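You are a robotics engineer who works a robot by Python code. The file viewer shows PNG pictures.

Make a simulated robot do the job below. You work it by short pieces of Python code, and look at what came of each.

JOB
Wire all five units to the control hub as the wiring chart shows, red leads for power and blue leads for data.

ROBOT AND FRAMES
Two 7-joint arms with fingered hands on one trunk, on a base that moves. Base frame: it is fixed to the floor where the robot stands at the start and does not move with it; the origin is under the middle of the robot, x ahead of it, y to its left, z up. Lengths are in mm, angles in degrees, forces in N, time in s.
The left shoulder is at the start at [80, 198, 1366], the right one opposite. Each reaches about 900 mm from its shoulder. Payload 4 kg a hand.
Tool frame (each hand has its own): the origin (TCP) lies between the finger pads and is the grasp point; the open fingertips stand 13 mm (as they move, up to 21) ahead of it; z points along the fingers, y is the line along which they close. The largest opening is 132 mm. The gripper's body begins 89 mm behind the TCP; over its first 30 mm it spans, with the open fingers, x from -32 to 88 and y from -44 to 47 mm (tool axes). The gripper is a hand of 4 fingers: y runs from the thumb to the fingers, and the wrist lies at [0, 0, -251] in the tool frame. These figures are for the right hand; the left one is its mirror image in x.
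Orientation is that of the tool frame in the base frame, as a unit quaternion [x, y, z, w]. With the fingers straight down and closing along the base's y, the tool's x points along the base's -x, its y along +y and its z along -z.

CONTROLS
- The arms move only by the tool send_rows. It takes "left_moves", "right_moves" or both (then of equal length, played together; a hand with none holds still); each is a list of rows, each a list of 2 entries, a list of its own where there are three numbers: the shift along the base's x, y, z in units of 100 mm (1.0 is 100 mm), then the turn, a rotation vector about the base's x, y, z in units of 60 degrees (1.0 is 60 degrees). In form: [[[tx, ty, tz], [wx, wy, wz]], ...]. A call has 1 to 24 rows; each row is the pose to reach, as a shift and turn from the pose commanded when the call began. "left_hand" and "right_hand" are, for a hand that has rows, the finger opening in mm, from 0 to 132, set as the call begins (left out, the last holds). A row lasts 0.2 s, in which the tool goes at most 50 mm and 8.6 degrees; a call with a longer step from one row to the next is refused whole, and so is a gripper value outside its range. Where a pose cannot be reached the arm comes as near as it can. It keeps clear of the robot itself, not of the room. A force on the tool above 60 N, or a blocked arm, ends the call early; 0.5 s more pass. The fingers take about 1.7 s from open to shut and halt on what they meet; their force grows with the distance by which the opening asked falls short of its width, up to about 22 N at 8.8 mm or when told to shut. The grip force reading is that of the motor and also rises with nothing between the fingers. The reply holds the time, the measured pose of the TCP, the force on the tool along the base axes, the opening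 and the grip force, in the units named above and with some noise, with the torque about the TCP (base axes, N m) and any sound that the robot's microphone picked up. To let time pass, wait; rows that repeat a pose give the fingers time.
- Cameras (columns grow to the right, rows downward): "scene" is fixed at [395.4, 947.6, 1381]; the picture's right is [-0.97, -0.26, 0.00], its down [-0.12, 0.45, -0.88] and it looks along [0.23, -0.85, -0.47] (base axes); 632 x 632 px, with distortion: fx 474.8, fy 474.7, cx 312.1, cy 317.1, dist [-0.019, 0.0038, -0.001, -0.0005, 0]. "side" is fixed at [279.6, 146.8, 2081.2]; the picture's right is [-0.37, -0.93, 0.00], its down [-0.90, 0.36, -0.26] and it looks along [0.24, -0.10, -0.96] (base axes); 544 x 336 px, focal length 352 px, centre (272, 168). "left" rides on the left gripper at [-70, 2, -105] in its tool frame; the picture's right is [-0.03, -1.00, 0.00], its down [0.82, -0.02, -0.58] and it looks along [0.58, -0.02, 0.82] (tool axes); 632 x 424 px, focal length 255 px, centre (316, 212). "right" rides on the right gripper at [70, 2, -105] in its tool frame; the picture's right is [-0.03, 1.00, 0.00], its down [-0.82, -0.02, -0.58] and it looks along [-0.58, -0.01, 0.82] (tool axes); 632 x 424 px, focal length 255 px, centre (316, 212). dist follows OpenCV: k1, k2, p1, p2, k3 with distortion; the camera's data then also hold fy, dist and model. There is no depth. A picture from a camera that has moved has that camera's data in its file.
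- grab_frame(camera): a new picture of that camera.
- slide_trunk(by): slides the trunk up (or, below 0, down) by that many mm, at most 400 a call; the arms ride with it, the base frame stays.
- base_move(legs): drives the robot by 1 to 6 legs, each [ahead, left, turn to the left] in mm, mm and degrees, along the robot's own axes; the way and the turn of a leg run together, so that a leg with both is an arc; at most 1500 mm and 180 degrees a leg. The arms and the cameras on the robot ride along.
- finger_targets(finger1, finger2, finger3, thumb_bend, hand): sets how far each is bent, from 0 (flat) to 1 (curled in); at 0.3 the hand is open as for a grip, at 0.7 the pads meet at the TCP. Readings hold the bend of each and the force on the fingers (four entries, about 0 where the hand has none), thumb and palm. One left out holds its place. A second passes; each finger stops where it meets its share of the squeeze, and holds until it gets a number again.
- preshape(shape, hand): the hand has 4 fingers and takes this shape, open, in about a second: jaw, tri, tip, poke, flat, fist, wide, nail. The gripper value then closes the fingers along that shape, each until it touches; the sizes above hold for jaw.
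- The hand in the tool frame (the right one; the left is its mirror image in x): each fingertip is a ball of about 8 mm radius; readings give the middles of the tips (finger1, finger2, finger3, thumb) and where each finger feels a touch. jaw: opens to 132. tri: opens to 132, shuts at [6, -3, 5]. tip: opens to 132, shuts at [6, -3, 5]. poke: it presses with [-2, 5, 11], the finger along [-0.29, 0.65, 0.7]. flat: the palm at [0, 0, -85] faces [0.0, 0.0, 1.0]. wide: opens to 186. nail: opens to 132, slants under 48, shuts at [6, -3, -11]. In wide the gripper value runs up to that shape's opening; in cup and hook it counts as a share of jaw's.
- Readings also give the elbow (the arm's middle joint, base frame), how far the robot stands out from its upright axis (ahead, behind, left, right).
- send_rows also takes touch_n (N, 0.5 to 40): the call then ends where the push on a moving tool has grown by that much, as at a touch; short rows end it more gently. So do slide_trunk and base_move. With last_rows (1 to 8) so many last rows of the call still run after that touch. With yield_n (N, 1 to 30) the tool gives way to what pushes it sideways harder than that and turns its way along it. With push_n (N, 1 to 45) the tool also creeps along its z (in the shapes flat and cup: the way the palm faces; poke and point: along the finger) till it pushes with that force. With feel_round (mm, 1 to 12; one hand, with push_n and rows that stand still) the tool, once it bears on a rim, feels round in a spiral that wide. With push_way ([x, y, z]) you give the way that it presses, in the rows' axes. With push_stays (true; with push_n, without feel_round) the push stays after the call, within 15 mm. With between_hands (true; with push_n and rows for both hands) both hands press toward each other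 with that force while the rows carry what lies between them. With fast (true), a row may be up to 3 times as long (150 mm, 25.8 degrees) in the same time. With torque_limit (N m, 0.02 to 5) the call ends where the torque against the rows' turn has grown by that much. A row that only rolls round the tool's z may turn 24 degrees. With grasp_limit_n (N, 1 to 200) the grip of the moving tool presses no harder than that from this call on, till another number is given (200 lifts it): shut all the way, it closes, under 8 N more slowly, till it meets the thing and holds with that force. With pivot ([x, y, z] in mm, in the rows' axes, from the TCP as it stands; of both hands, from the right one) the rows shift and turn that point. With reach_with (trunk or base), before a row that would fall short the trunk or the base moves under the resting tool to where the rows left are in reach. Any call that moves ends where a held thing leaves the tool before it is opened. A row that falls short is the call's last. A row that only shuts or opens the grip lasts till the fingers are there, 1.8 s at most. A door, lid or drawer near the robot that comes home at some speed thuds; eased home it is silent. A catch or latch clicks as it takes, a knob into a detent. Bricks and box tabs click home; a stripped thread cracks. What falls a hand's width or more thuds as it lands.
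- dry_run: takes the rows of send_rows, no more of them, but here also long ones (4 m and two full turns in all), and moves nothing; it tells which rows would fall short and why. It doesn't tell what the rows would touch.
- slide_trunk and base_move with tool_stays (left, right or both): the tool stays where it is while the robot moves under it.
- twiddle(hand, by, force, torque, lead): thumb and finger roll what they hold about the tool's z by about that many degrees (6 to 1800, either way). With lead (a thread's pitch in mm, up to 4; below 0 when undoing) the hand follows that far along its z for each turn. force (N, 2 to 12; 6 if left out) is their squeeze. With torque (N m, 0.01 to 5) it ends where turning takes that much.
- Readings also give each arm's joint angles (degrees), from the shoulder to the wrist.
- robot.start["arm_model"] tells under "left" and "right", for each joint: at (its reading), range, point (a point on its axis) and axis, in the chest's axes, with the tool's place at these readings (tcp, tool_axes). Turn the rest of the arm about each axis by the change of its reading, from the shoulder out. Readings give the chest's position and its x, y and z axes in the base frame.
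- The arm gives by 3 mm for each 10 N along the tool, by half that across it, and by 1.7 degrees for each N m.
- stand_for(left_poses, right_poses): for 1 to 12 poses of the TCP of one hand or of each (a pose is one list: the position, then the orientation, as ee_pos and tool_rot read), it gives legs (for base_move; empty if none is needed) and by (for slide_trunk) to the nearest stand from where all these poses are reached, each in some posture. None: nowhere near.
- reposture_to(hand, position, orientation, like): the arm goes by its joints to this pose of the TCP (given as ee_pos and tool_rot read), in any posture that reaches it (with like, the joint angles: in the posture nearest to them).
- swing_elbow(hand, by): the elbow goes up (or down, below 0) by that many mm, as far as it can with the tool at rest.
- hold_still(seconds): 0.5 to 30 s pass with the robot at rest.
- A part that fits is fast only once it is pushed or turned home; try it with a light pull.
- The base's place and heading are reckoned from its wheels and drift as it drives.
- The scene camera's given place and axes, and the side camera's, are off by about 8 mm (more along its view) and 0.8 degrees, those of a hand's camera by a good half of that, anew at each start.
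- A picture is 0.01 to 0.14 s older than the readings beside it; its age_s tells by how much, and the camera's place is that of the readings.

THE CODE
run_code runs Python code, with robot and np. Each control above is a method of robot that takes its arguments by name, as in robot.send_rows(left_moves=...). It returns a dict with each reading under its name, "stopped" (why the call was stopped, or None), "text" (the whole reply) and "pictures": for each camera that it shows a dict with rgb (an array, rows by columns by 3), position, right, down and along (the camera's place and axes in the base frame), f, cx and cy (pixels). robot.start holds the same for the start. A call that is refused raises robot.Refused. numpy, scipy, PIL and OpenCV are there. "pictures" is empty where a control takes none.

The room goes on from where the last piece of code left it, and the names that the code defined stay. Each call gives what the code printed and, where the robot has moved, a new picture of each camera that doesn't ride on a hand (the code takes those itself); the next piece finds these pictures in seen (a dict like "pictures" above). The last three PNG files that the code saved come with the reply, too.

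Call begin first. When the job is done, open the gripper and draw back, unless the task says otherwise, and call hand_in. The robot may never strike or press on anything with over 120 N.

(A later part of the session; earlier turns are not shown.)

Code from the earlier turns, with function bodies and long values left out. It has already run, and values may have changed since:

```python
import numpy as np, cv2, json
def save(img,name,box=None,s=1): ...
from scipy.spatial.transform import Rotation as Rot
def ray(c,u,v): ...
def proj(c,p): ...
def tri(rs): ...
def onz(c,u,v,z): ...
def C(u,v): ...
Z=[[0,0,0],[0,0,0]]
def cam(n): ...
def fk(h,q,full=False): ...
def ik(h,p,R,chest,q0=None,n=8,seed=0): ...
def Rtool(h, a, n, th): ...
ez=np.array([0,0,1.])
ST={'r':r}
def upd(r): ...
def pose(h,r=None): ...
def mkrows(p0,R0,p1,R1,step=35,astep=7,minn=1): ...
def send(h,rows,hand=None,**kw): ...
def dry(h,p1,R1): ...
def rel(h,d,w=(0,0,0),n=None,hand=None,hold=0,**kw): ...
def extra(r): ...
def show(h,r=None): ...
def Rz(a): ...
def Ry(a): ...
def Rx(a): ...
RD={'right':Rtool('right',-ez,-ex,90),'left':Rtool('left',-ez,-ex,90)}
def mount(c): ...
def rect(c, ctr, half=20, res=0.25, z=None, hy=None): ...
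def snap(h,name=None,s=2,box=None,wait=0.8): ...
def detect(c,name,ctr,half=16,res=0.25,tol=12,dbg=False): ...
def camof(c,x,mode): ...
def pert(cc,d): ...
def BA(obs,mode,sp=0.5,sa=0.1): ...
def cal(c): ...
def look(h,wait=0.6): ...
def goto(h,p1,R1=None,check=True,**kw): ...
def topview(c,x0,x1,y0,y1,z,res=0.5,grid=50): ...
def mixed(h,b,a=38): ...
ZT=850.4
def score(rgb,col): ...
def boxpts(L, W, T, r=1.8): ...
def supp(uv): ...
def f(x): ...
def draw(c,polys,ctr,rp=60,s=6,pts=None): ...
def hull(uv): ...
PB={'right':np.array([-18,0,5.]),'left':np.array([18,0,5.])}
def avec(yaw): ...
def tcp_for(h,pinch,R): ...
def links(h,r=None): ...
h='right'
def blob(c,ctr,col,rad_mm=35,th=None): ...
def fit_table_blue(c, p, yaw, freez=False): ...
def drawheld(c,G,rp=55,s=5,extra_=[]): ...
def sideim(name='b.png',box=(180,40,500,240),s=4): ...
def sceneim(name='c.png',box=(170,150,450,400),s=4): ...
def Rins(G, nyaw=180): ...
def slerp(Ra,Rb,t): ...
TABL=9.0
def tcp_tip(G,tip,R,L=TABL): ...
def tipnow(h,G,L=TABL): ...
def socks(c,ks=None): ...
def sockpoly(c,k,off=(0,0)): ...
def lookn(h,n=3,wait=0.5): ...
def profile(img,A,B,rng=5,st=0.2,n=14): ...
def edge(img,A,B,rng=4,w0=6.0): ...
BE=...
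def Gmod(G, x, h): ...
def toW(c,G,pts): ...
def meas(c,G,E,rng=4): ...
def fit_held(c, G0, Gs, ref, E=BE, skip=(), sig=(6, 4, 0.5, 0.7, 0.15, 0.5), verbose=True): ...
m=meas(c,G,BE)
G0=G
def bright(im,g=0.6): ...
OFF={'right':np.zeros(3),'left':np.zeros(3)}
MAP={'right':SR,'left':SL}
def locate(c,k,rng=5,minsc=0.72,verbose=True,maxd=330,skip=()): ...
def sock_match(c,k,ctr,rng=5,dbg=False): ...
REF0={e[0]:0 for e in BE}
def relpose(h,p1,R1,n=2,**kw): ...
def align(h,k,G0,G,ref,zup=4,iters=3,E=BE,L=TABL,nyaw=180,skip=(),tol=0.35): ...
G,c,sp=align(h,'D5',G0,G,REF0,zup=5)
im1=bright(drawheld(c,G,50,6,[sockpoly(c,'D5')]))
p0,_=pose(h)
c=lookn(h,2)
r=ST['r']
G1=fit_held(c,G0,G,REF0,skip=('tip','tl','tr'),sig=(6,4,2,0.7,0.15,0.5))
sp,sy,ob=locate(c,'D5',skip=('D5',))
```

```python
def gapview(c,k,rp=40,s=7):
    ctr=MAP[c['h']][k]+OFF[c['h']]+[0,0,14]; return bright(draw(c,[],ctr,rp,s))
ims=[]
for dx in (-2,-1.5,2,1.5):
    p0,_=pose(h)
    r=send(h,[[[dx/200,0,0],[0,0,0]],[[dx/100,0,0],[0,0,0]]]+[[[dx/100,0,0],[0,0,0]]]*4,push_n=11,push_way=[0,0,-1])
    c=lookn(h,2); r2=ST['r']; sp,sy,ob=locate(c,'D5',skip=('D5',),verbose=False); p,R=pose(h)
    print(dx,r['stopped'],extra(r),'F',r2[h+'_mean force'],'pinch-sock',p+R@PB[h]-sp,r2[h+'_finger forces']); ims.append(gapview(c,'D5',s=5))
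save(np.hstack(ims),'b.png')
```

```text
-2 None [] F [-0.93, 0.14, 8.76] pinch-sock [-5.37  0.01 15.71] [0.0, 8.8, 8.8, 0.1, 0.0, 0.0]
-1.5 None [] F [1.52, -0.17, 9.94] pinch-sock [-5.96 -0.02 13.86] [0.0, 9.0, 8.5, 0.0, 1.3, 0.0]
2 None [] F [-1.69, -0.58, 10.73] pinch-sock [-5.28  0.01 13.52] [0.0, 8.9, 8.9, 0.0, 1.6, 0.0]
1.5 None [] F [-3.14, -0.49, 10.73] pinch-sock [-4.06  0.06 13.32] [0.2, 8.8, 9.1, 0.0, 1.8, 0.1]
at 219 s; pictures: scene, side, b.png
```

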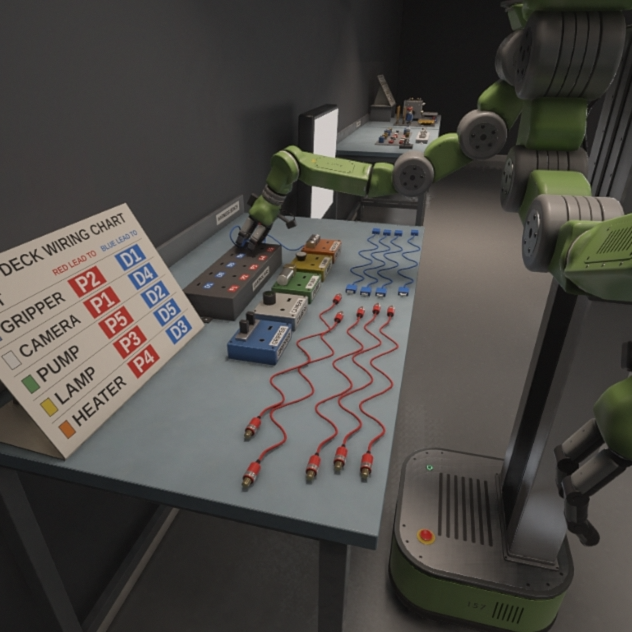

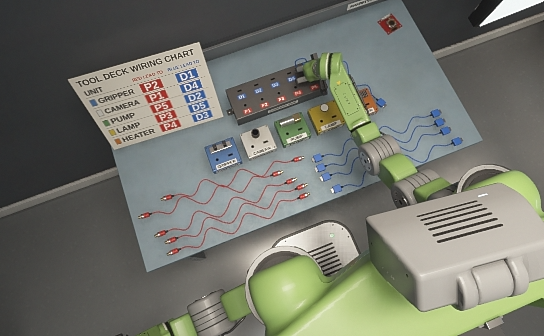

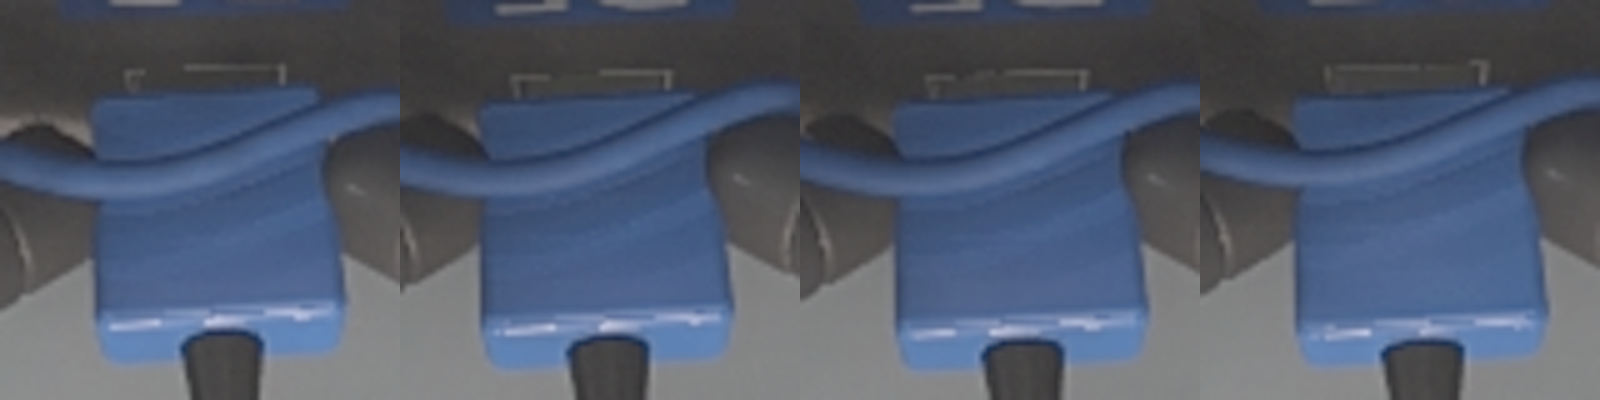

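```python
ims=[]
for dz in (2,2,1.5,1.5):
    r=rel(h,[-0.3,0,dz],hold=3)
    c=lookn(h,2); r2=ST['r']; sp,sy,ob=locate(c,'D5',skip=('D5',),verbose=False); p,R=pose(h)
    print(dz,extra(r),'F',r2[h+'_mean force'],'pinch-sock',p+R@PB[h]-sp,r2[h+'_finger forces']); ims.append(bright(cv2.resize(c['rgb'][175:275,270:370],None,fx=4,fy=4,interpolation=cv2.INTER_CUBIC)))
    if r2[h+'_mean force'][2]<-2.5: break
save(np.hstack(ims),'b.png')
```

```text
2 [] F [-2.67, -0.38, 8.07] pinch-sock [-3.9   0.07 13.46] [0.1, 8.8, 9.0, 0.1, 1.3, 0.1]
2 [] F [-1.08, 0.35, 6.86] pinch-sock [-4.26 -0.05 13.62] [0.0, 8.8, 8.6, 0.0, 0.9, 0.0]
1.5 [] F [0.35, 0.44, 4.03] pinch-sock [-4.49 -0.07 13.96] [0.1, 8.3, 8.0, 0.0, 0.2, 0.1]
1.5 [] F [0.59, 0.06, 2.77] pinch-sock [-4.56 -0.12 14.01] [0.0, 8.1, 7.5, 0.1, 0.0, 0.0]
at 225 s; pictures: scene, side, b.png
```

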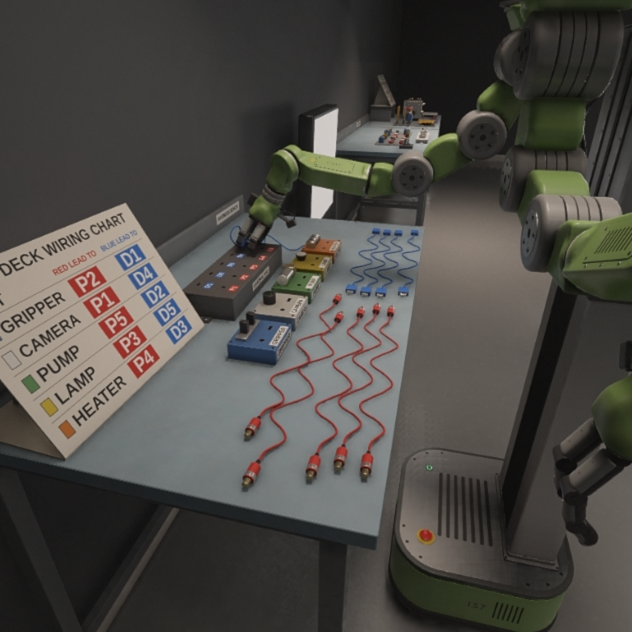

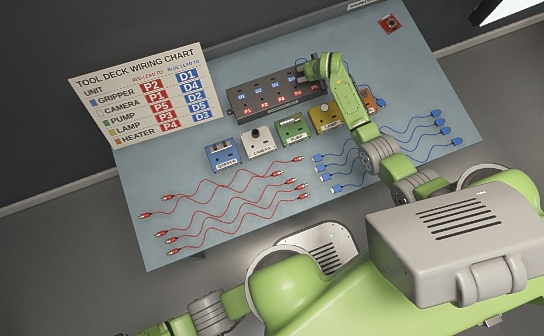

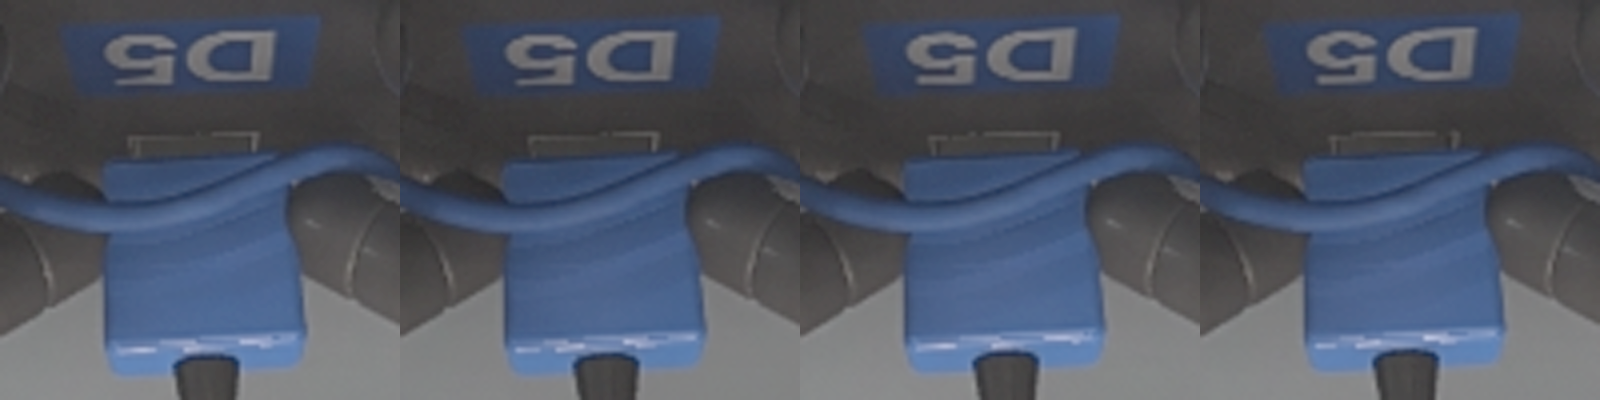

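```python
ims=[]
for dz in (2.5,2,2,2):
    r=rel(h,[0,0,dz],hold=3)
    c=lookn(h,2); r2=ST['r']; sp,sy,ob=locate(c,'D5',skip=('D5',),verbose=False); p,R=pose(h)
    print(dz,extra(r),'F',r2[h+'_mean force'],'pinch-sock',p+R@PB[h]-sp,r2[h+'_finger forces']); ims.append(bright(cv2.resize(c['rgb'][175:275,270:370],None,fx=4,fy=4,interpolation=cv2.INTER_CUBIC)))
    if r2[h+'_mean force'][2]<-2.5 or (p+R@PB[h]-sp)[2]>16.5: break
save(np.hstack(ims),'b.png')
```

```text
2.5 [] F [0.18, 0.45, -0.22] pinch-sock [-4.95 -0.15 14.55] [0.0, 7.3, 6.7, 0.0, 0.0, 0.0]
2 [] F [0.38, -0.25, -3.41] pinch-sock [-4.63  0.21 15.7 ] [0.1, 6.7, 6.2, 0.1, 0.0, 0.0]
at 228 s; pictures: scene, side, b.png
```

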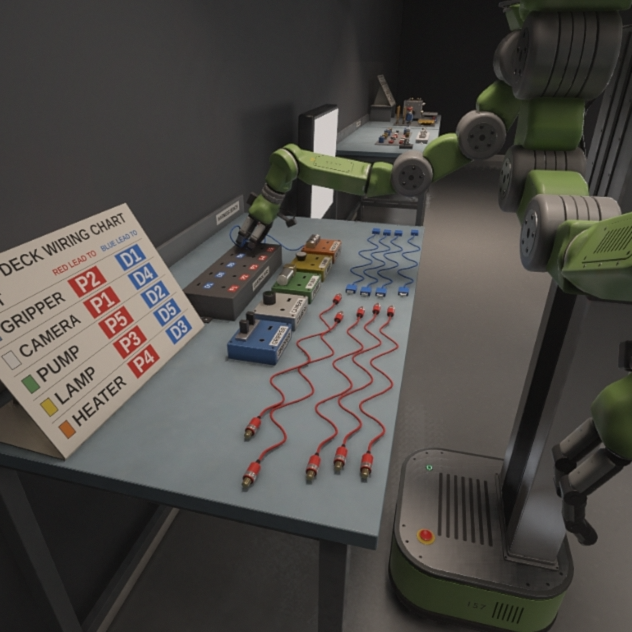

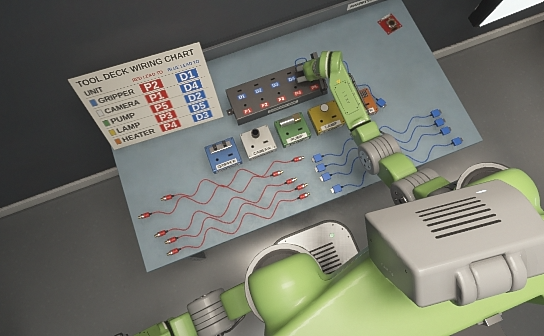

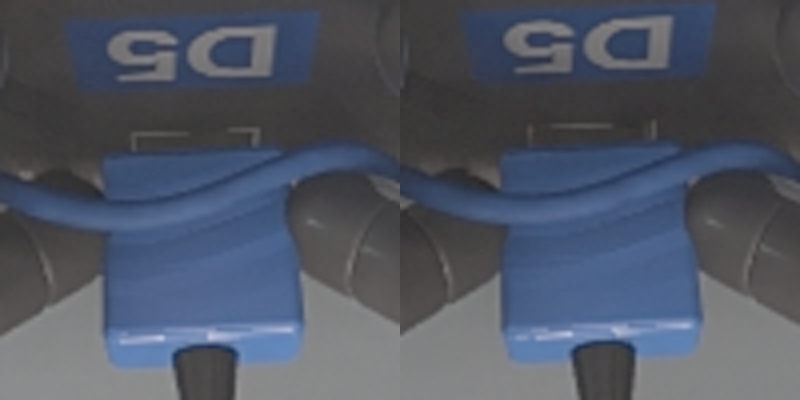

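```python
rel(h,[0,0,-2])
def fing(h,b,wait=0):
    r=upd(robot.finger_targets(finger2=b,finger3=b,hand=h))
    if wait: r=upd(robot.hold_still(seconds=wait))
    return r
def pinchpos(h): p,R=pose(h); return p+R@PB[h]
fing(h,0.585,0.5); c=lookn(h,2); sp,sy,ob=locate(c,'D5',skip=('D5',)); print(pinchpos(h)-sp,ST['r'][h+'_mean force'])
crop=lambda c,box=(260,150,380,290),s=4: bright(cv2.resize(c['rgb'][box[1]:box[3],box[0]:box[2]],None,fx=s,fy=s,interpolation=cv2.INTER_CUBIC))
ims=[crop(c)]
rel(h,sp+[0,0,42]-pinchpos(h),n=4); c=lookn(h,2); sp,sy,ob=locate(c,'D5',skip=('D5',)); print(pinchpos(h)-sp); ims.append(crop(c))
r=fing(h,0.665,0.5); print(r[h+'_finger forces'],r[h+'_fingertips'][1:3]); c=lookn(h,2); ims.append(crop(c))
save(np.hstack(ims),'b.png')
```

```text
sock D5 off [-0.16 -0.3   0.09  0.1 ] [('D3', 0.9), ('P4', 0.93), ('P5', 0.9)] res 0.1
[-5.29 -0.04 15.2 ] [-0.12, -0.01, -0.07]
sock D5 off [ 1.71  0.46 -1.34 -0.05] [('D3', 0.89), ('P4', 0.9), ('D4', 0.77), ('P5', 0.88)] res 0.3
[-0.06  0.66 41.63]
[0.0, 0.7, 0.4, 0.0, 0.1, 0.0] [[-18.2, 14.0, 4.8], [-18.5, -15.6, 4.2]]
at 234 s; pictures: scene, side, b.png
```

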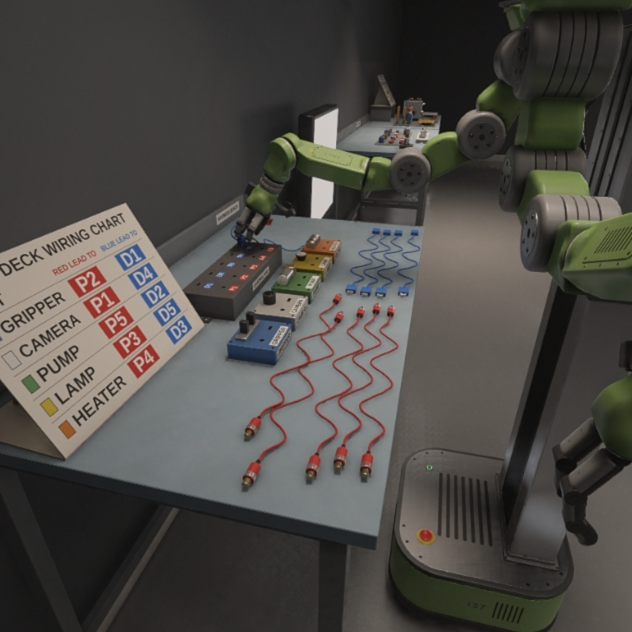

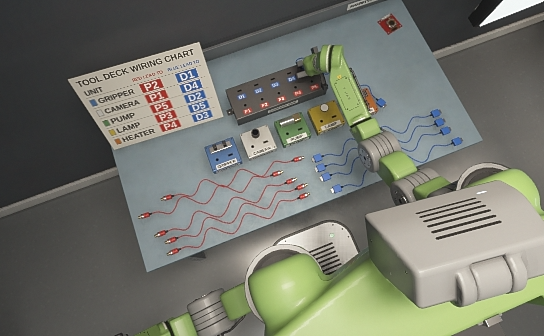

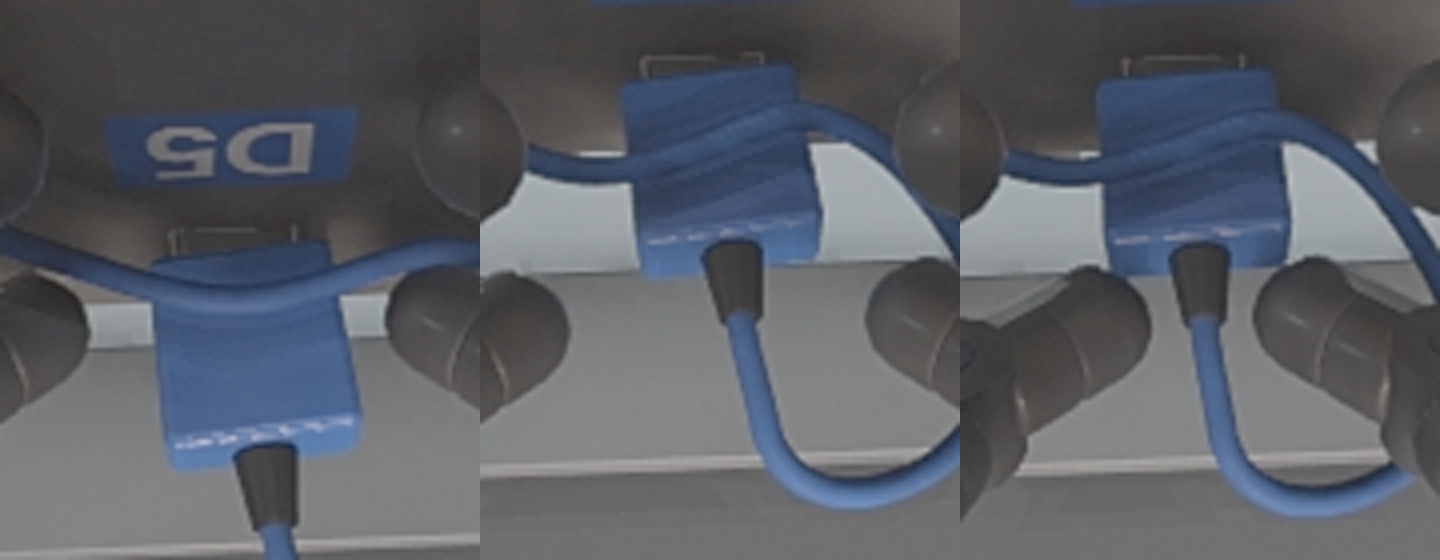

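```python
rel(h,[0,0,1.5]); r=fing(h,0.69,0.5); print(r[h+'_finger forces'],r[h+'_fingertips'][1:3],r.get(h+'_touch'))
ims=[]
for F in (8,14,20):
    r=send(h,[Z]*10,push_n=F,push_way=[0,0,-1]); e=extra(r)
    c=lookn(h,2); r2=ST['r']; sp,sy,ob=locate(c,'D5',skip=('D5',),verbose=False)
    print(F,e,extra(r2),'F',r2[h+'_mean force'],'pinch-sock',pinchpos(h)-sp,r2[h+'_finger forces'],r2[h+'_fingertips'][1:3]); ims.append(crop(c))
    if (pinchpos(h)-sp)[2]<32: break
save(np.hstack(ims),'b.png')
```

```text
[0.1, 4.4, 7.0, 0.0, 0.1, 0.1] [[-17.3, 9.6, 5.8], [-18.1, -12.6, 6.1]] [None, [-16.6, 4.4, 5.3], [-13.7, -11.8, 14.6], None]
8 [] [] F [0.45, -1.39, 7.44] pinch-sock [ 1.06  0.37 41.65] [0.0, 7.3, 7.6, 0.1, 0.1, 0.0] [[-18.0, 12.9, 5.8], [-18.5, -11.5, 5.8]]
14 ['heard: snap'] [] F [0.42, 0.17, 12.98] pinch-sock [ 1.96  0.93 37.85] [0.1, 14.5, 8.0, 0.0, 0.0, 0.1] [[-17.3, 7.1, 5.5], [-17.6, -15.0, 6.8]]
20 [] [] F [0.64, -4.48, 20.41] pinch-sock [ 2.49 -0.5  36.89] [0.0, 19.6, 10.4, 0.0, 0.0, 0.0] [[-18.1, 10.3, 2.9], [-17.9, -12.5, 5.7]]
at 245 s; pictures: scene, side, b.png
```

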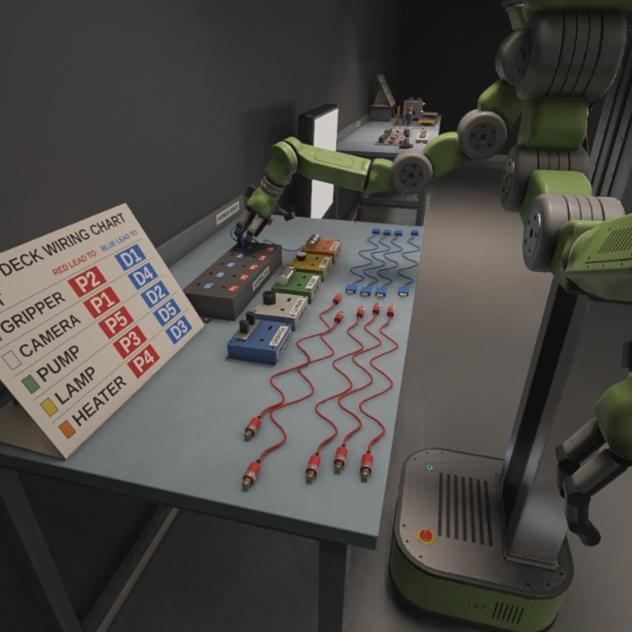

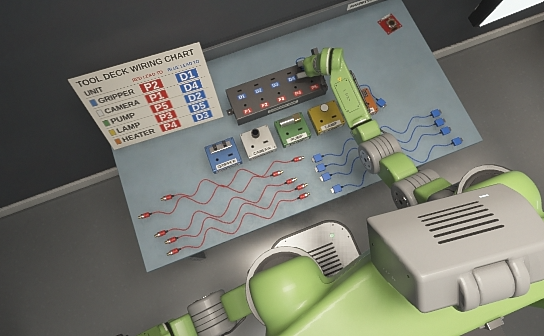

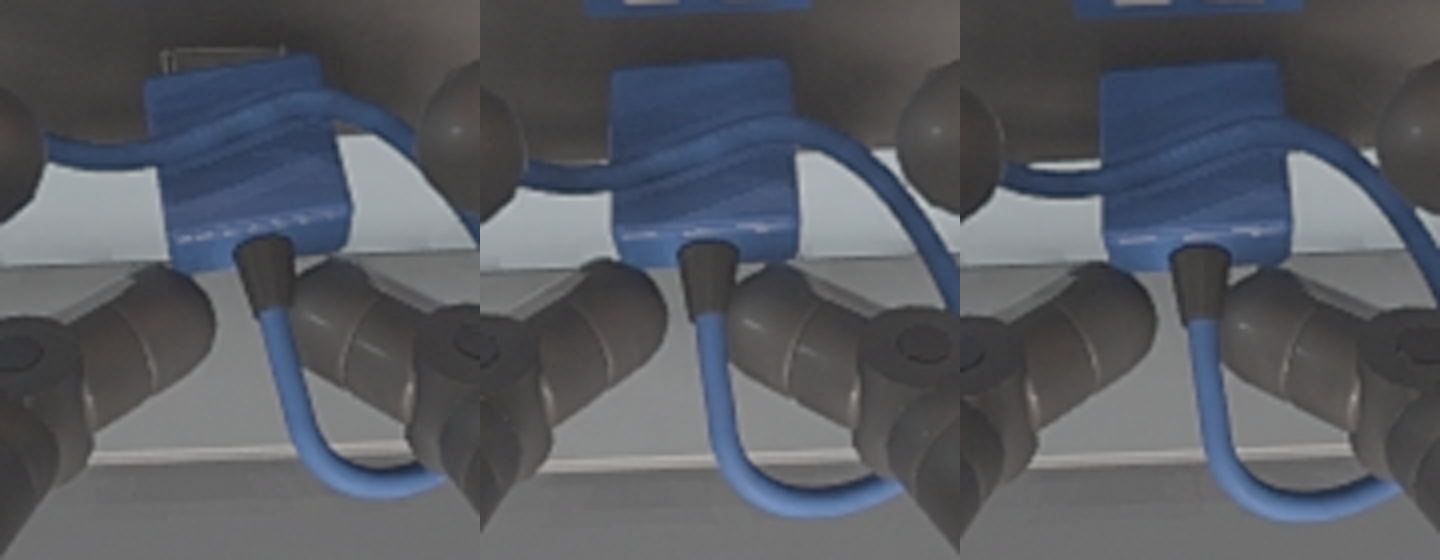

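```python
rel(h,[0,0,18],n=3); fing(h,0.6); rel(h,[-35,0,25]); rel(h,[-20,0,50]); c=look(h); save(c,'a.png',s=1); show(h)
goto(h,[700,-440,1020],Ry(5)@RD[h]); c=look(h); save(c,'b.png',s=1)
save(topview(c,560,900,-620,-260,858,0.45),'c.png')
```

```text
right [823.1, -225.6, 1020.1] F [-0.3, -0.4, 0.3] open 38.3 ff [0.0, 0.0, 0.0, 0.0, 0.0, 0.0] q [-3.2, 10.3, 38.3, 69.3, 144.7, 108.3, 58.5] elb [412.2, -243.0, 1128.0] []
at 253 s; pictures: scene, side, a.png, b.png, c.png
```

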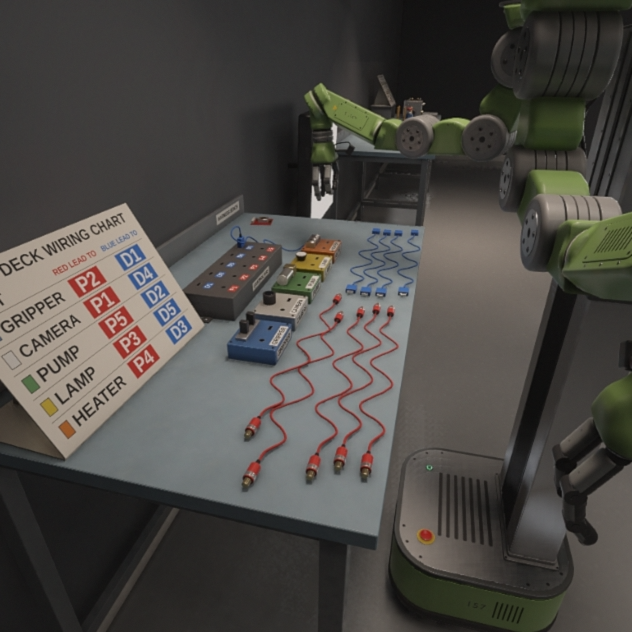

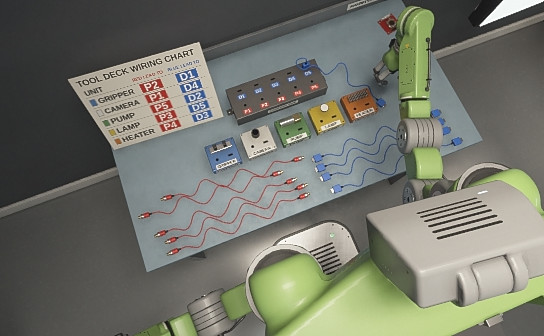

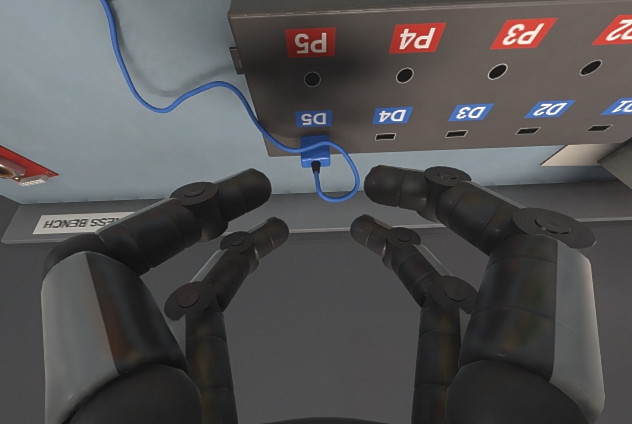

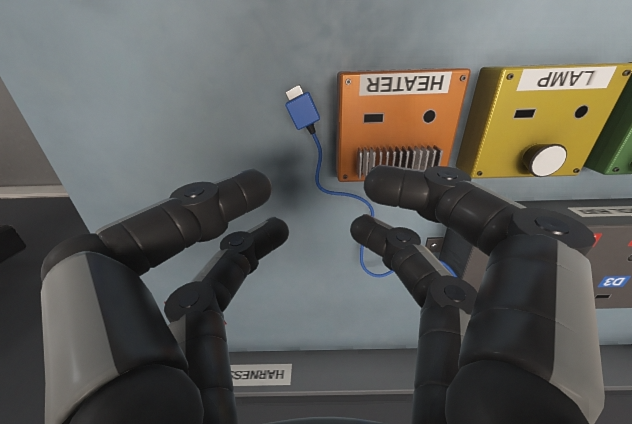

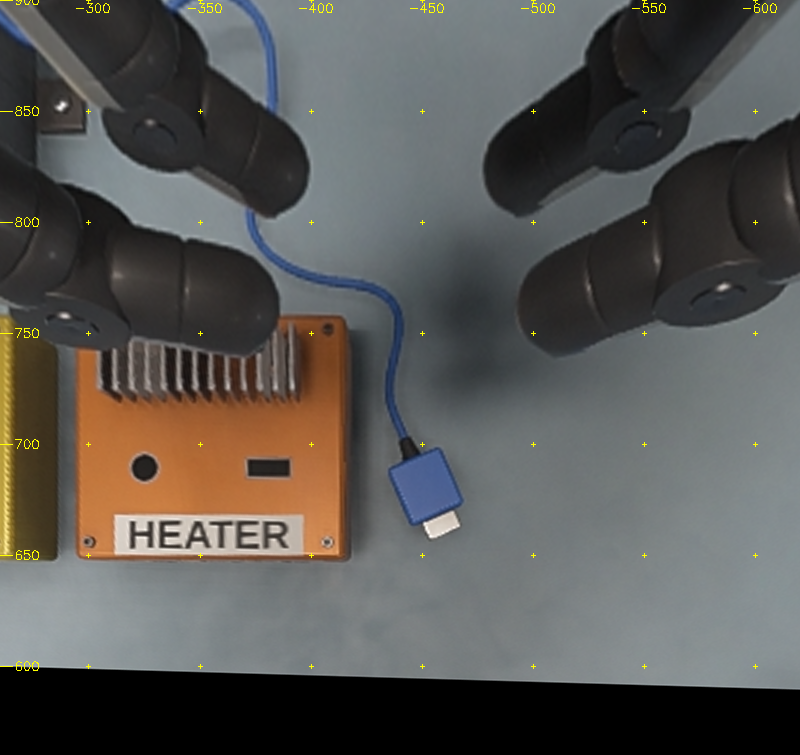

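```python
s,yaw,im=fit_table_blue(c,[680,-452],-157)
fing(h,0.70)
Rv=Rz(90)@RD[h]
goto(h,tcp_for(h,[668,-428,935],Rv),Rv); c=look(h); s,yaw,im=fit_table_blue(c,s-14*avec(yaw),yaw); sp,sy,ob=locate(c,'heatD'); print(ST['r'][h+'_fingertips'])
save(c,'a.png',s=2)
```

```text
plug [ 668.3  -457.03  856.4 ] yaw -156.5 off -0.2 rms 0.26
plug [ 667.53 -458.84  856.4 ] yaw -156.5 off -0.05 rms 0.18
sock heatD off [-0.6  -0.59 -0.58  0.15] [('pumpP', 0.92), ('pumpD', 0.91), ('lampP', 0.96), ('lampD', 0.95), ('heatP', 0.98)] res 0.1
[[17.8, 27.1, -11.2], [-17.8, 7.5, 4.8], [-18.0, -8.0, 5.0], [18.4, -26.4, -10.3]]
at 258 s; pictures: scene, side, a.png
```

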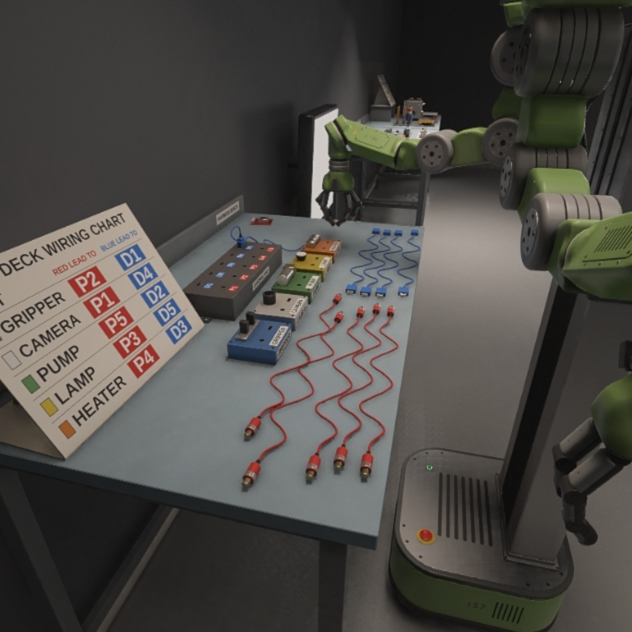

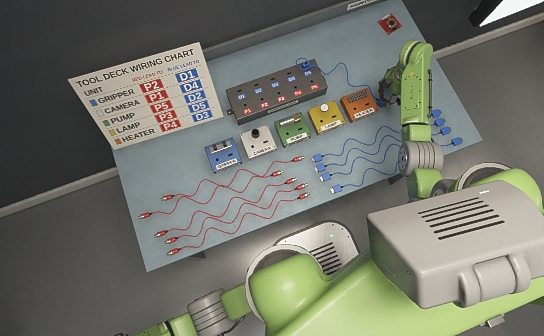

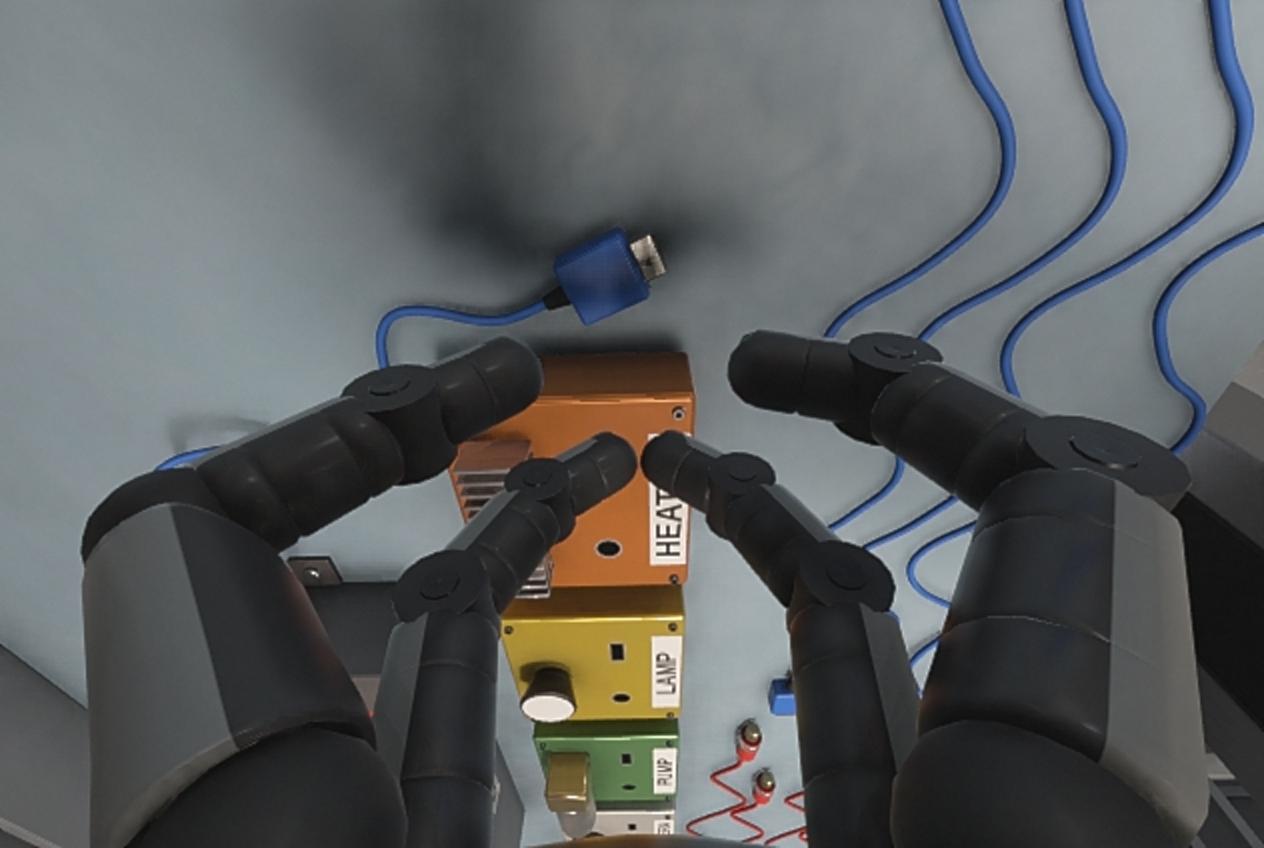

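```python
r=rel(h,np.array([672,-428.5,ZT+10])-pinchpos(h),n=14,touch_n=3); print(pinchpos(h),extra(r))
if not r['stopped']:
    r=rel(h,[8,-60,0],n=8,touch_n=5); print(pinchpos(h),extra(r))
    rel(h,[0,5,50]); c=look(h); save(c,'a.png',s=1)
    save(topview(c,600,800,-580,-400,860,0.4),'b.png')
```

```text
[ 670.59 -428.69  860.05] []
STOPPED stopped in row 2 (right hand): the held thing left the tool; the commanded pose is now the measured one
[ 671.3  -428.68  859.08] ['stopped in row 2 (right hand): the held thing left the tool; the commanded pose is now the measured one']
at 264 s; pictures: scene, side, a.png, b.png
```

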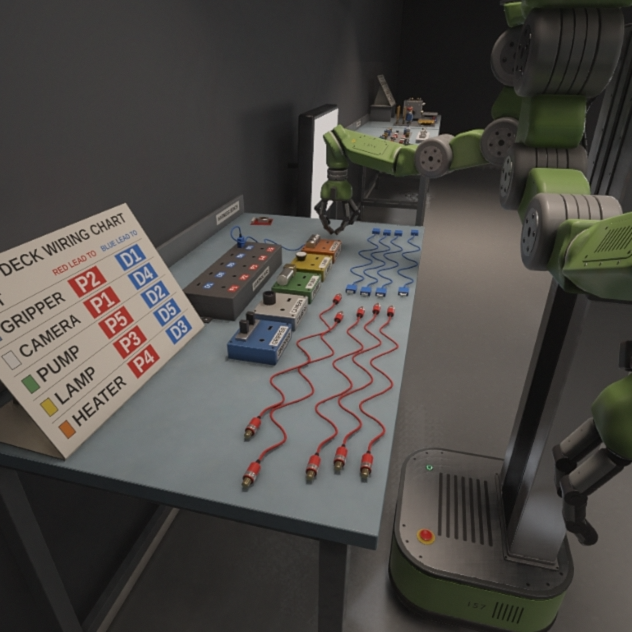

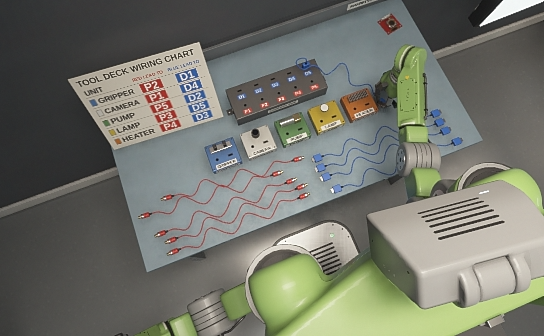

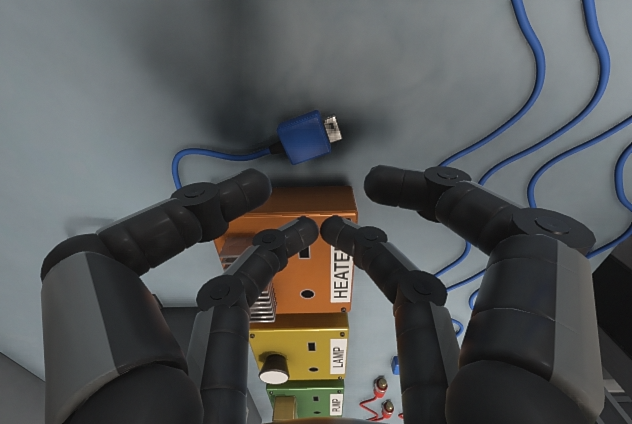

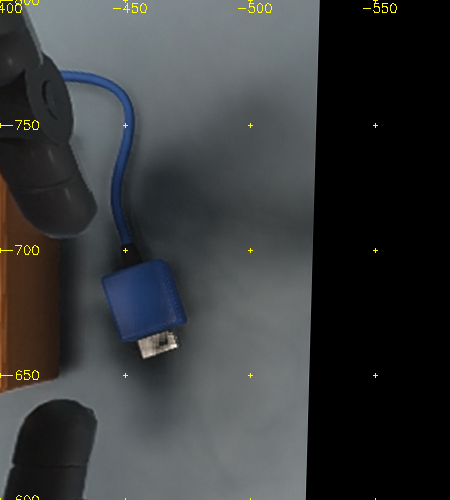

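```python
sp,sy,ob=locate(c,'heatD')
def moveto(h,pinch,n=None,**kw):
    for it in range(3):
        d=np.array(pinch,float)-pinchpos(h)
        r=rel(h,d,n=n or int(max(2,np.ceil(np.linalg.norm(d)/12))),**kw)
        if not(r['stopped'] and 'left the tool' in r['stopped']): break
    return r
fing(h,0.685)
moveto(h,[673,-429,900]); r=moveto(h,[673,-429,ZT+10.5],touch_n=3); print(pinchpos(h),r[h+'_finger forces'])
if not r['stopped']:
    r=moveto(h,[684,-490,ZT+10.5],touch_n=5); print(pinchpos(h),extra(r))
    moveto(h,pinchpos(h)+[0,0,60]); c=look(h); save(c,'a.png',s=1)
    save(topview(c,600,800,-600,-420,860,0.4),'b.png')
```

```text
sock heatD off [-0.63 -0.51 -0.82  0.15] [('pumpP', 0.93), ('pumpD', 0.95), ('lampP', 0.96), ('lampD', 0.97), ('heatP', 0.98)] res 0.1
[ 672.99 -428.39  862.45] [0.1, 0.1, 0.1, 0.1, 0.0, 0.0]
[ 684.2  -490.18  858.78] []
at 273 s; pictures: scene, side, a.png, b.png
```

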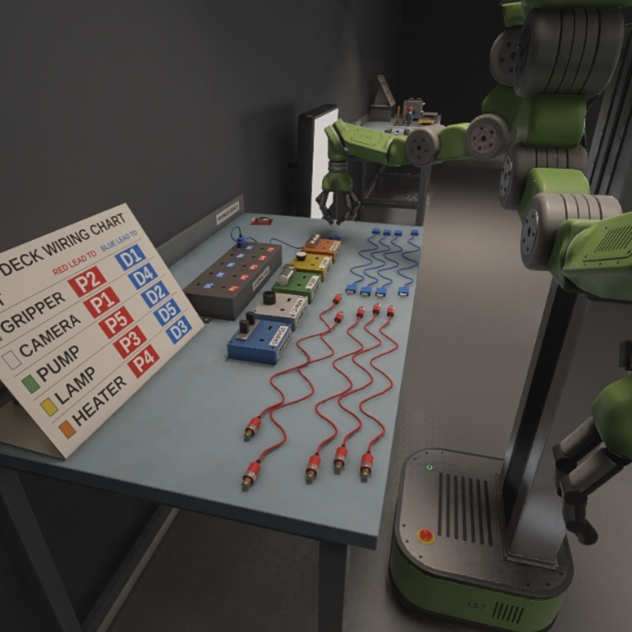

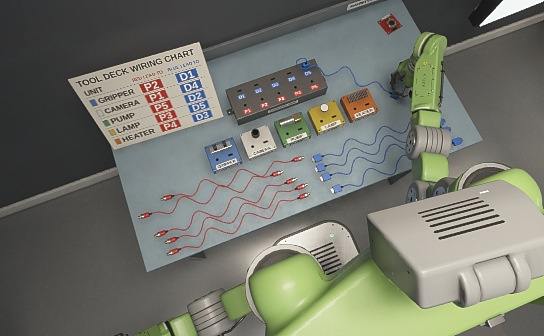

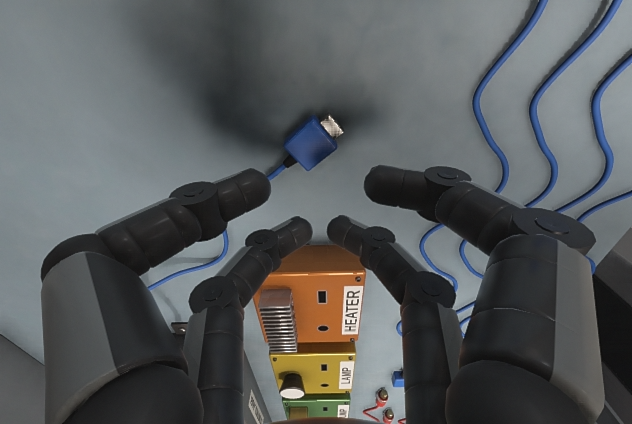

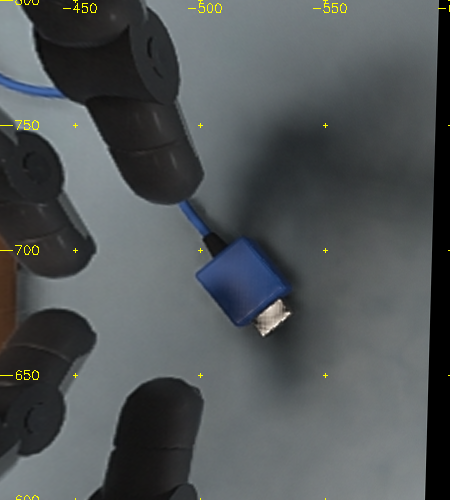

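```python
def settle_height(h,pin):
    r=moveto(h,pin,touch_n=2.0); r=upd(robot.hold_still(seconds=0.5))
    for it in range(3):
        z=pinchpos(h)[2]; f=max(r[h+'_finger forces'][1:3])
        if f>0.35: rel(h,[0,0,1.5])
        elif abs(z-pin[2])>0.9: rel(h,[0,0,pin[2]-z])
        else: break
        r=upd(robot.hold_still(seconds=0.5))
    print('pinch height',round(pinchpos(h)[2]-ZT,1),'ff',r[h+'_finger forces'][1:3],'off xy',(pinchpos(h)-pin)[:2])
def pick_blue(h,p,yaw,th,back=17,hov=45,bopen=0.57):
    # p: guess of body middle ; hand must be near already, in about the right orientation
    fing(h,bopen); a=avec(yaw); R=Rtool(h,a,ez,th); pin=np.r_[p[:2],ZT+9.7]+(14-back)*a
    goto(h,tcp_for(h,pin+[0,0,hov],R),R,step=25); c=look(h); s,yaw,im0=fit_table_blue(c,p,yaw)
    a=avec(yaw); R=Rtool(h,a,ez,th); pin=s-back*a; pin[2]=ZT+9.7
    goto(h,tcp_for(h,pin+[0,0,14],R),R,step=15); c=look(h); s,yaw,im0=fit_table_blue(c,s-14*a,yaw)
    a=avec(yaw); pin=s-back*a; pin[2]=ZT+9.7; settle_height(h,pin)
    for b in (0.605,0.8): r=fing(h,b)
    c=lookn(h,2); r=ST['r']; print('grip',r[h+'_finger forces'][1:3],r[h+'_fingertips'][1:3],r[h+'_mean force'])
    s,yaw,im=fit_table_blue(c,s-14*a,yaw); p_,R=pose(h); G=(R.T@(s-p_),R.T@Rz(yaw))
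    return G,c,im
G,c,im=pick_blue(h,[686,-517],-143,10,back=15)
moveto(h,pinchpos(h)+[0,0,4])
Rn=Rtool(h,avec(-88),ez,10); goto(h,tcp_for(h,[705,-545,ZT+14],Rn),Rn,step=15,astep=6)
c=look(h); im2=drawheld(c,G); show(h)
moveto(h,pinchpos(h)*[1,1,0]+[0,0,ZT+9.7],touch_n=2); fing(h,0.57); moveto(h,pinchpos(h)+[0,0,35])
c=look(h); s,yaw,im3=fit_table_blue(c,[705,-546],-88)
save(np.hstack([im,im2,im3]),'a.png'); save(c,'b.png')
```

```text
plug [ 677.01 -524.54  856.4 ] yaw -141.1 off -0.38 rms 0.26
plug [ 677.28 -524.62  856.4 ] yaw -141.3 off -0.44 rms 0.37
pinch height 9.6 ff [0.1, 0.0] off xy [ 0.98 -1.56]
grip [7.1, 7.0] [[-17.8, 18.5, 3.6], [-17.9, -18.8, 4.3]] [0.14, -0.16, -0.35]
plug [ 679.38 -525.93  856.4 ] yaw -141.1 off -0.17 rms 0.52
right [705.7, -562.3, 873.3] F [0.4, 0.2, -0.3] open 39.0 ff [0.0, 7.1, 7.1, 0.0, 0.0, 0.1] q [29.3, 25.0, 32.9, 28.6, 141.7, 97.3, -59.7] elb [438.1, -370.1, 1174.4] []
plug [ 700.96 -555.91  856.4 ] yaw -113.6 off 0.11 rms 0.29
at 291 s; pictures: scene, side, a.png, b.png
```

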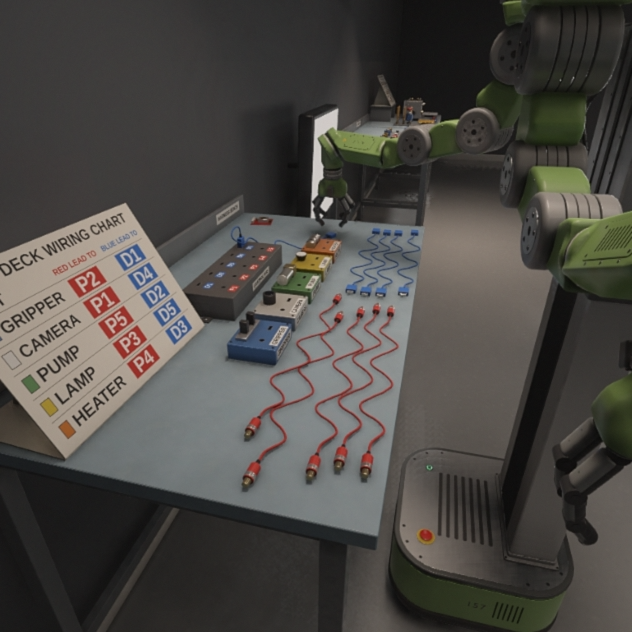

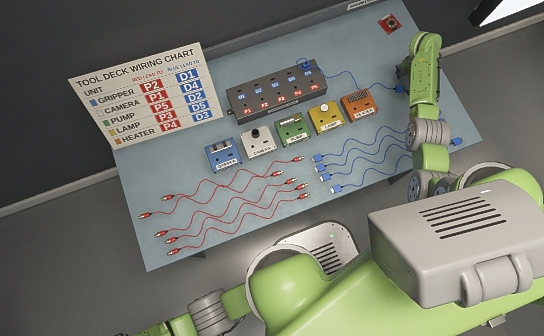

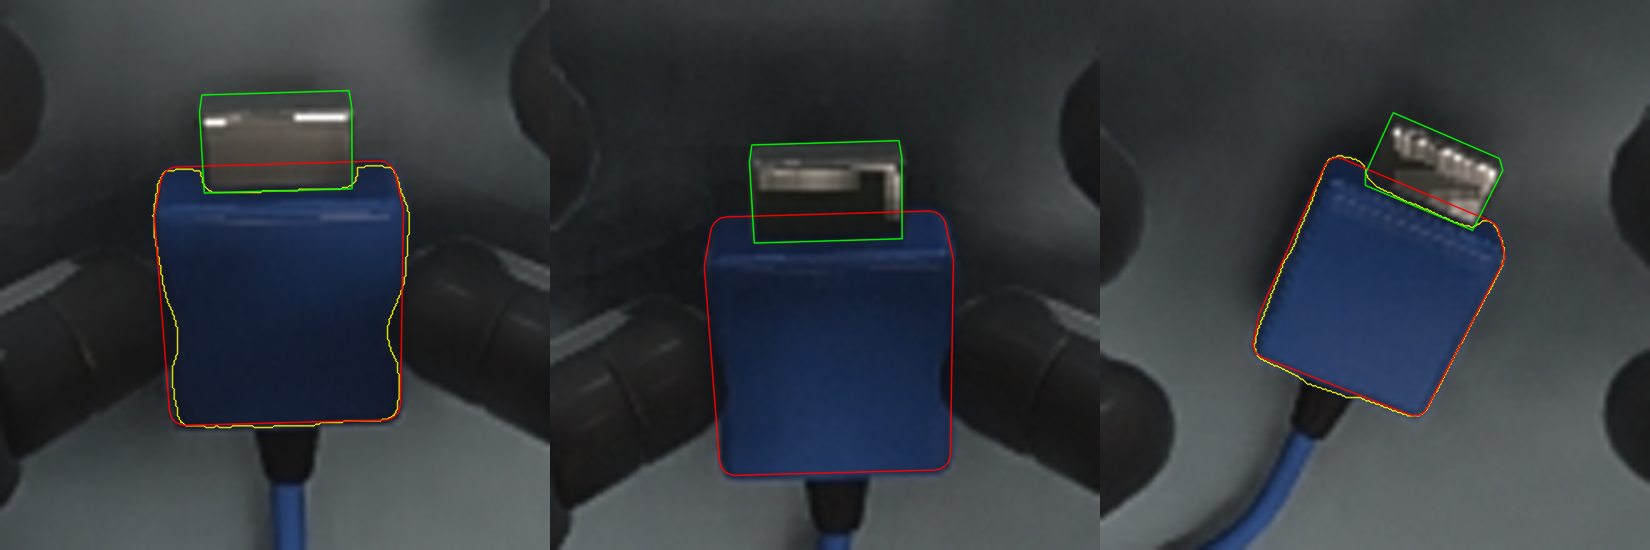

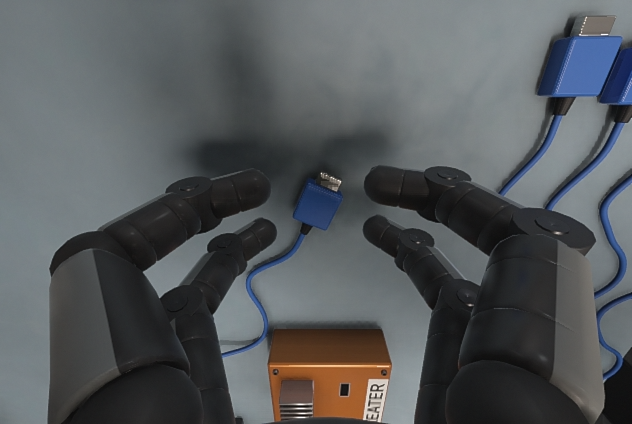

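```python
Rn=Rtool(h,avec(yaw),ez,60); pm=s-14*avec(yaw)
goto(h,tcp_for(h,[pm[0],pm[1],ZT+90],Rn),Rn); show(h); print(links(h))
G0,c,im=pick_blue(h,pm,yaw,60,back=18); print(G0); show(h)
m=meas(c,G0,BE); print({k:(round(v[3],1),round(float(v[2]),2)) for k,v in m.items()})
save(im,'a.png')
```

```text
right [704.8, -546.9, 958.5] F [-0.8, -0.9, -0.1] open 39.1 ff [0.0, 0.0, 0.0, 0.0, 0.0, 0.0] q [9.4, 45.2, 12.9, 15.1, 85.0, 114.2, -16.5] elb [510.0, -302.1, 1206.8] []
[[ 354. -275. 1265.]
 [ 513. -302. 1207.]
 [ 595. -316. 1144.]
 [ 791. -348. 1084.]
 [ 767. -404. 1049.]]
Traceback (most recent call last):
  File "code50", line 4, in <module>
    G0,c,im=pick_blue(h,pm,yaw,60,back=18); print(G0); show(h)
            ~~~~~~~~~^^^^^^^^^^^^^^^^^^^^^
  File "code49", line 14, in pick_blue
    goto(h,tcp_for(h,pin+[0,0,hov],R),R,step=25); c=look(h); s,yaw,im0=fit_table_blue(c,p,yaw)
    ~~~~^^^^^^^^^^^^^^^^^^^^^^^^^^^^^^^^^^^^^^^^
  File "code14", line 16, in goto
    if not t.startswith('every'): raise RuntimeError('dry: '+t)
                                  ^^^^^^^^^^^^^^^^^^^^^^^^^^^^^
RuntimeError: dry: right hand would fall short: row 1 (row 1: the arm is stretched; short by 16.0 mm and 0.0 degrees; the last pose is in reach with the trunk moved by -150.0 mm; with reach_with the robot looks for a place from which the rows are in reach)
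right fingertips at the last pose, as now bent (base frame): [[682.0, -533.0, 944.0], [680.0, -528.0, 905.0], [736.0, -553.0, 905.0], [731.0, -555.0, 944.0]]
at 294 s; pictures: scene, side
```

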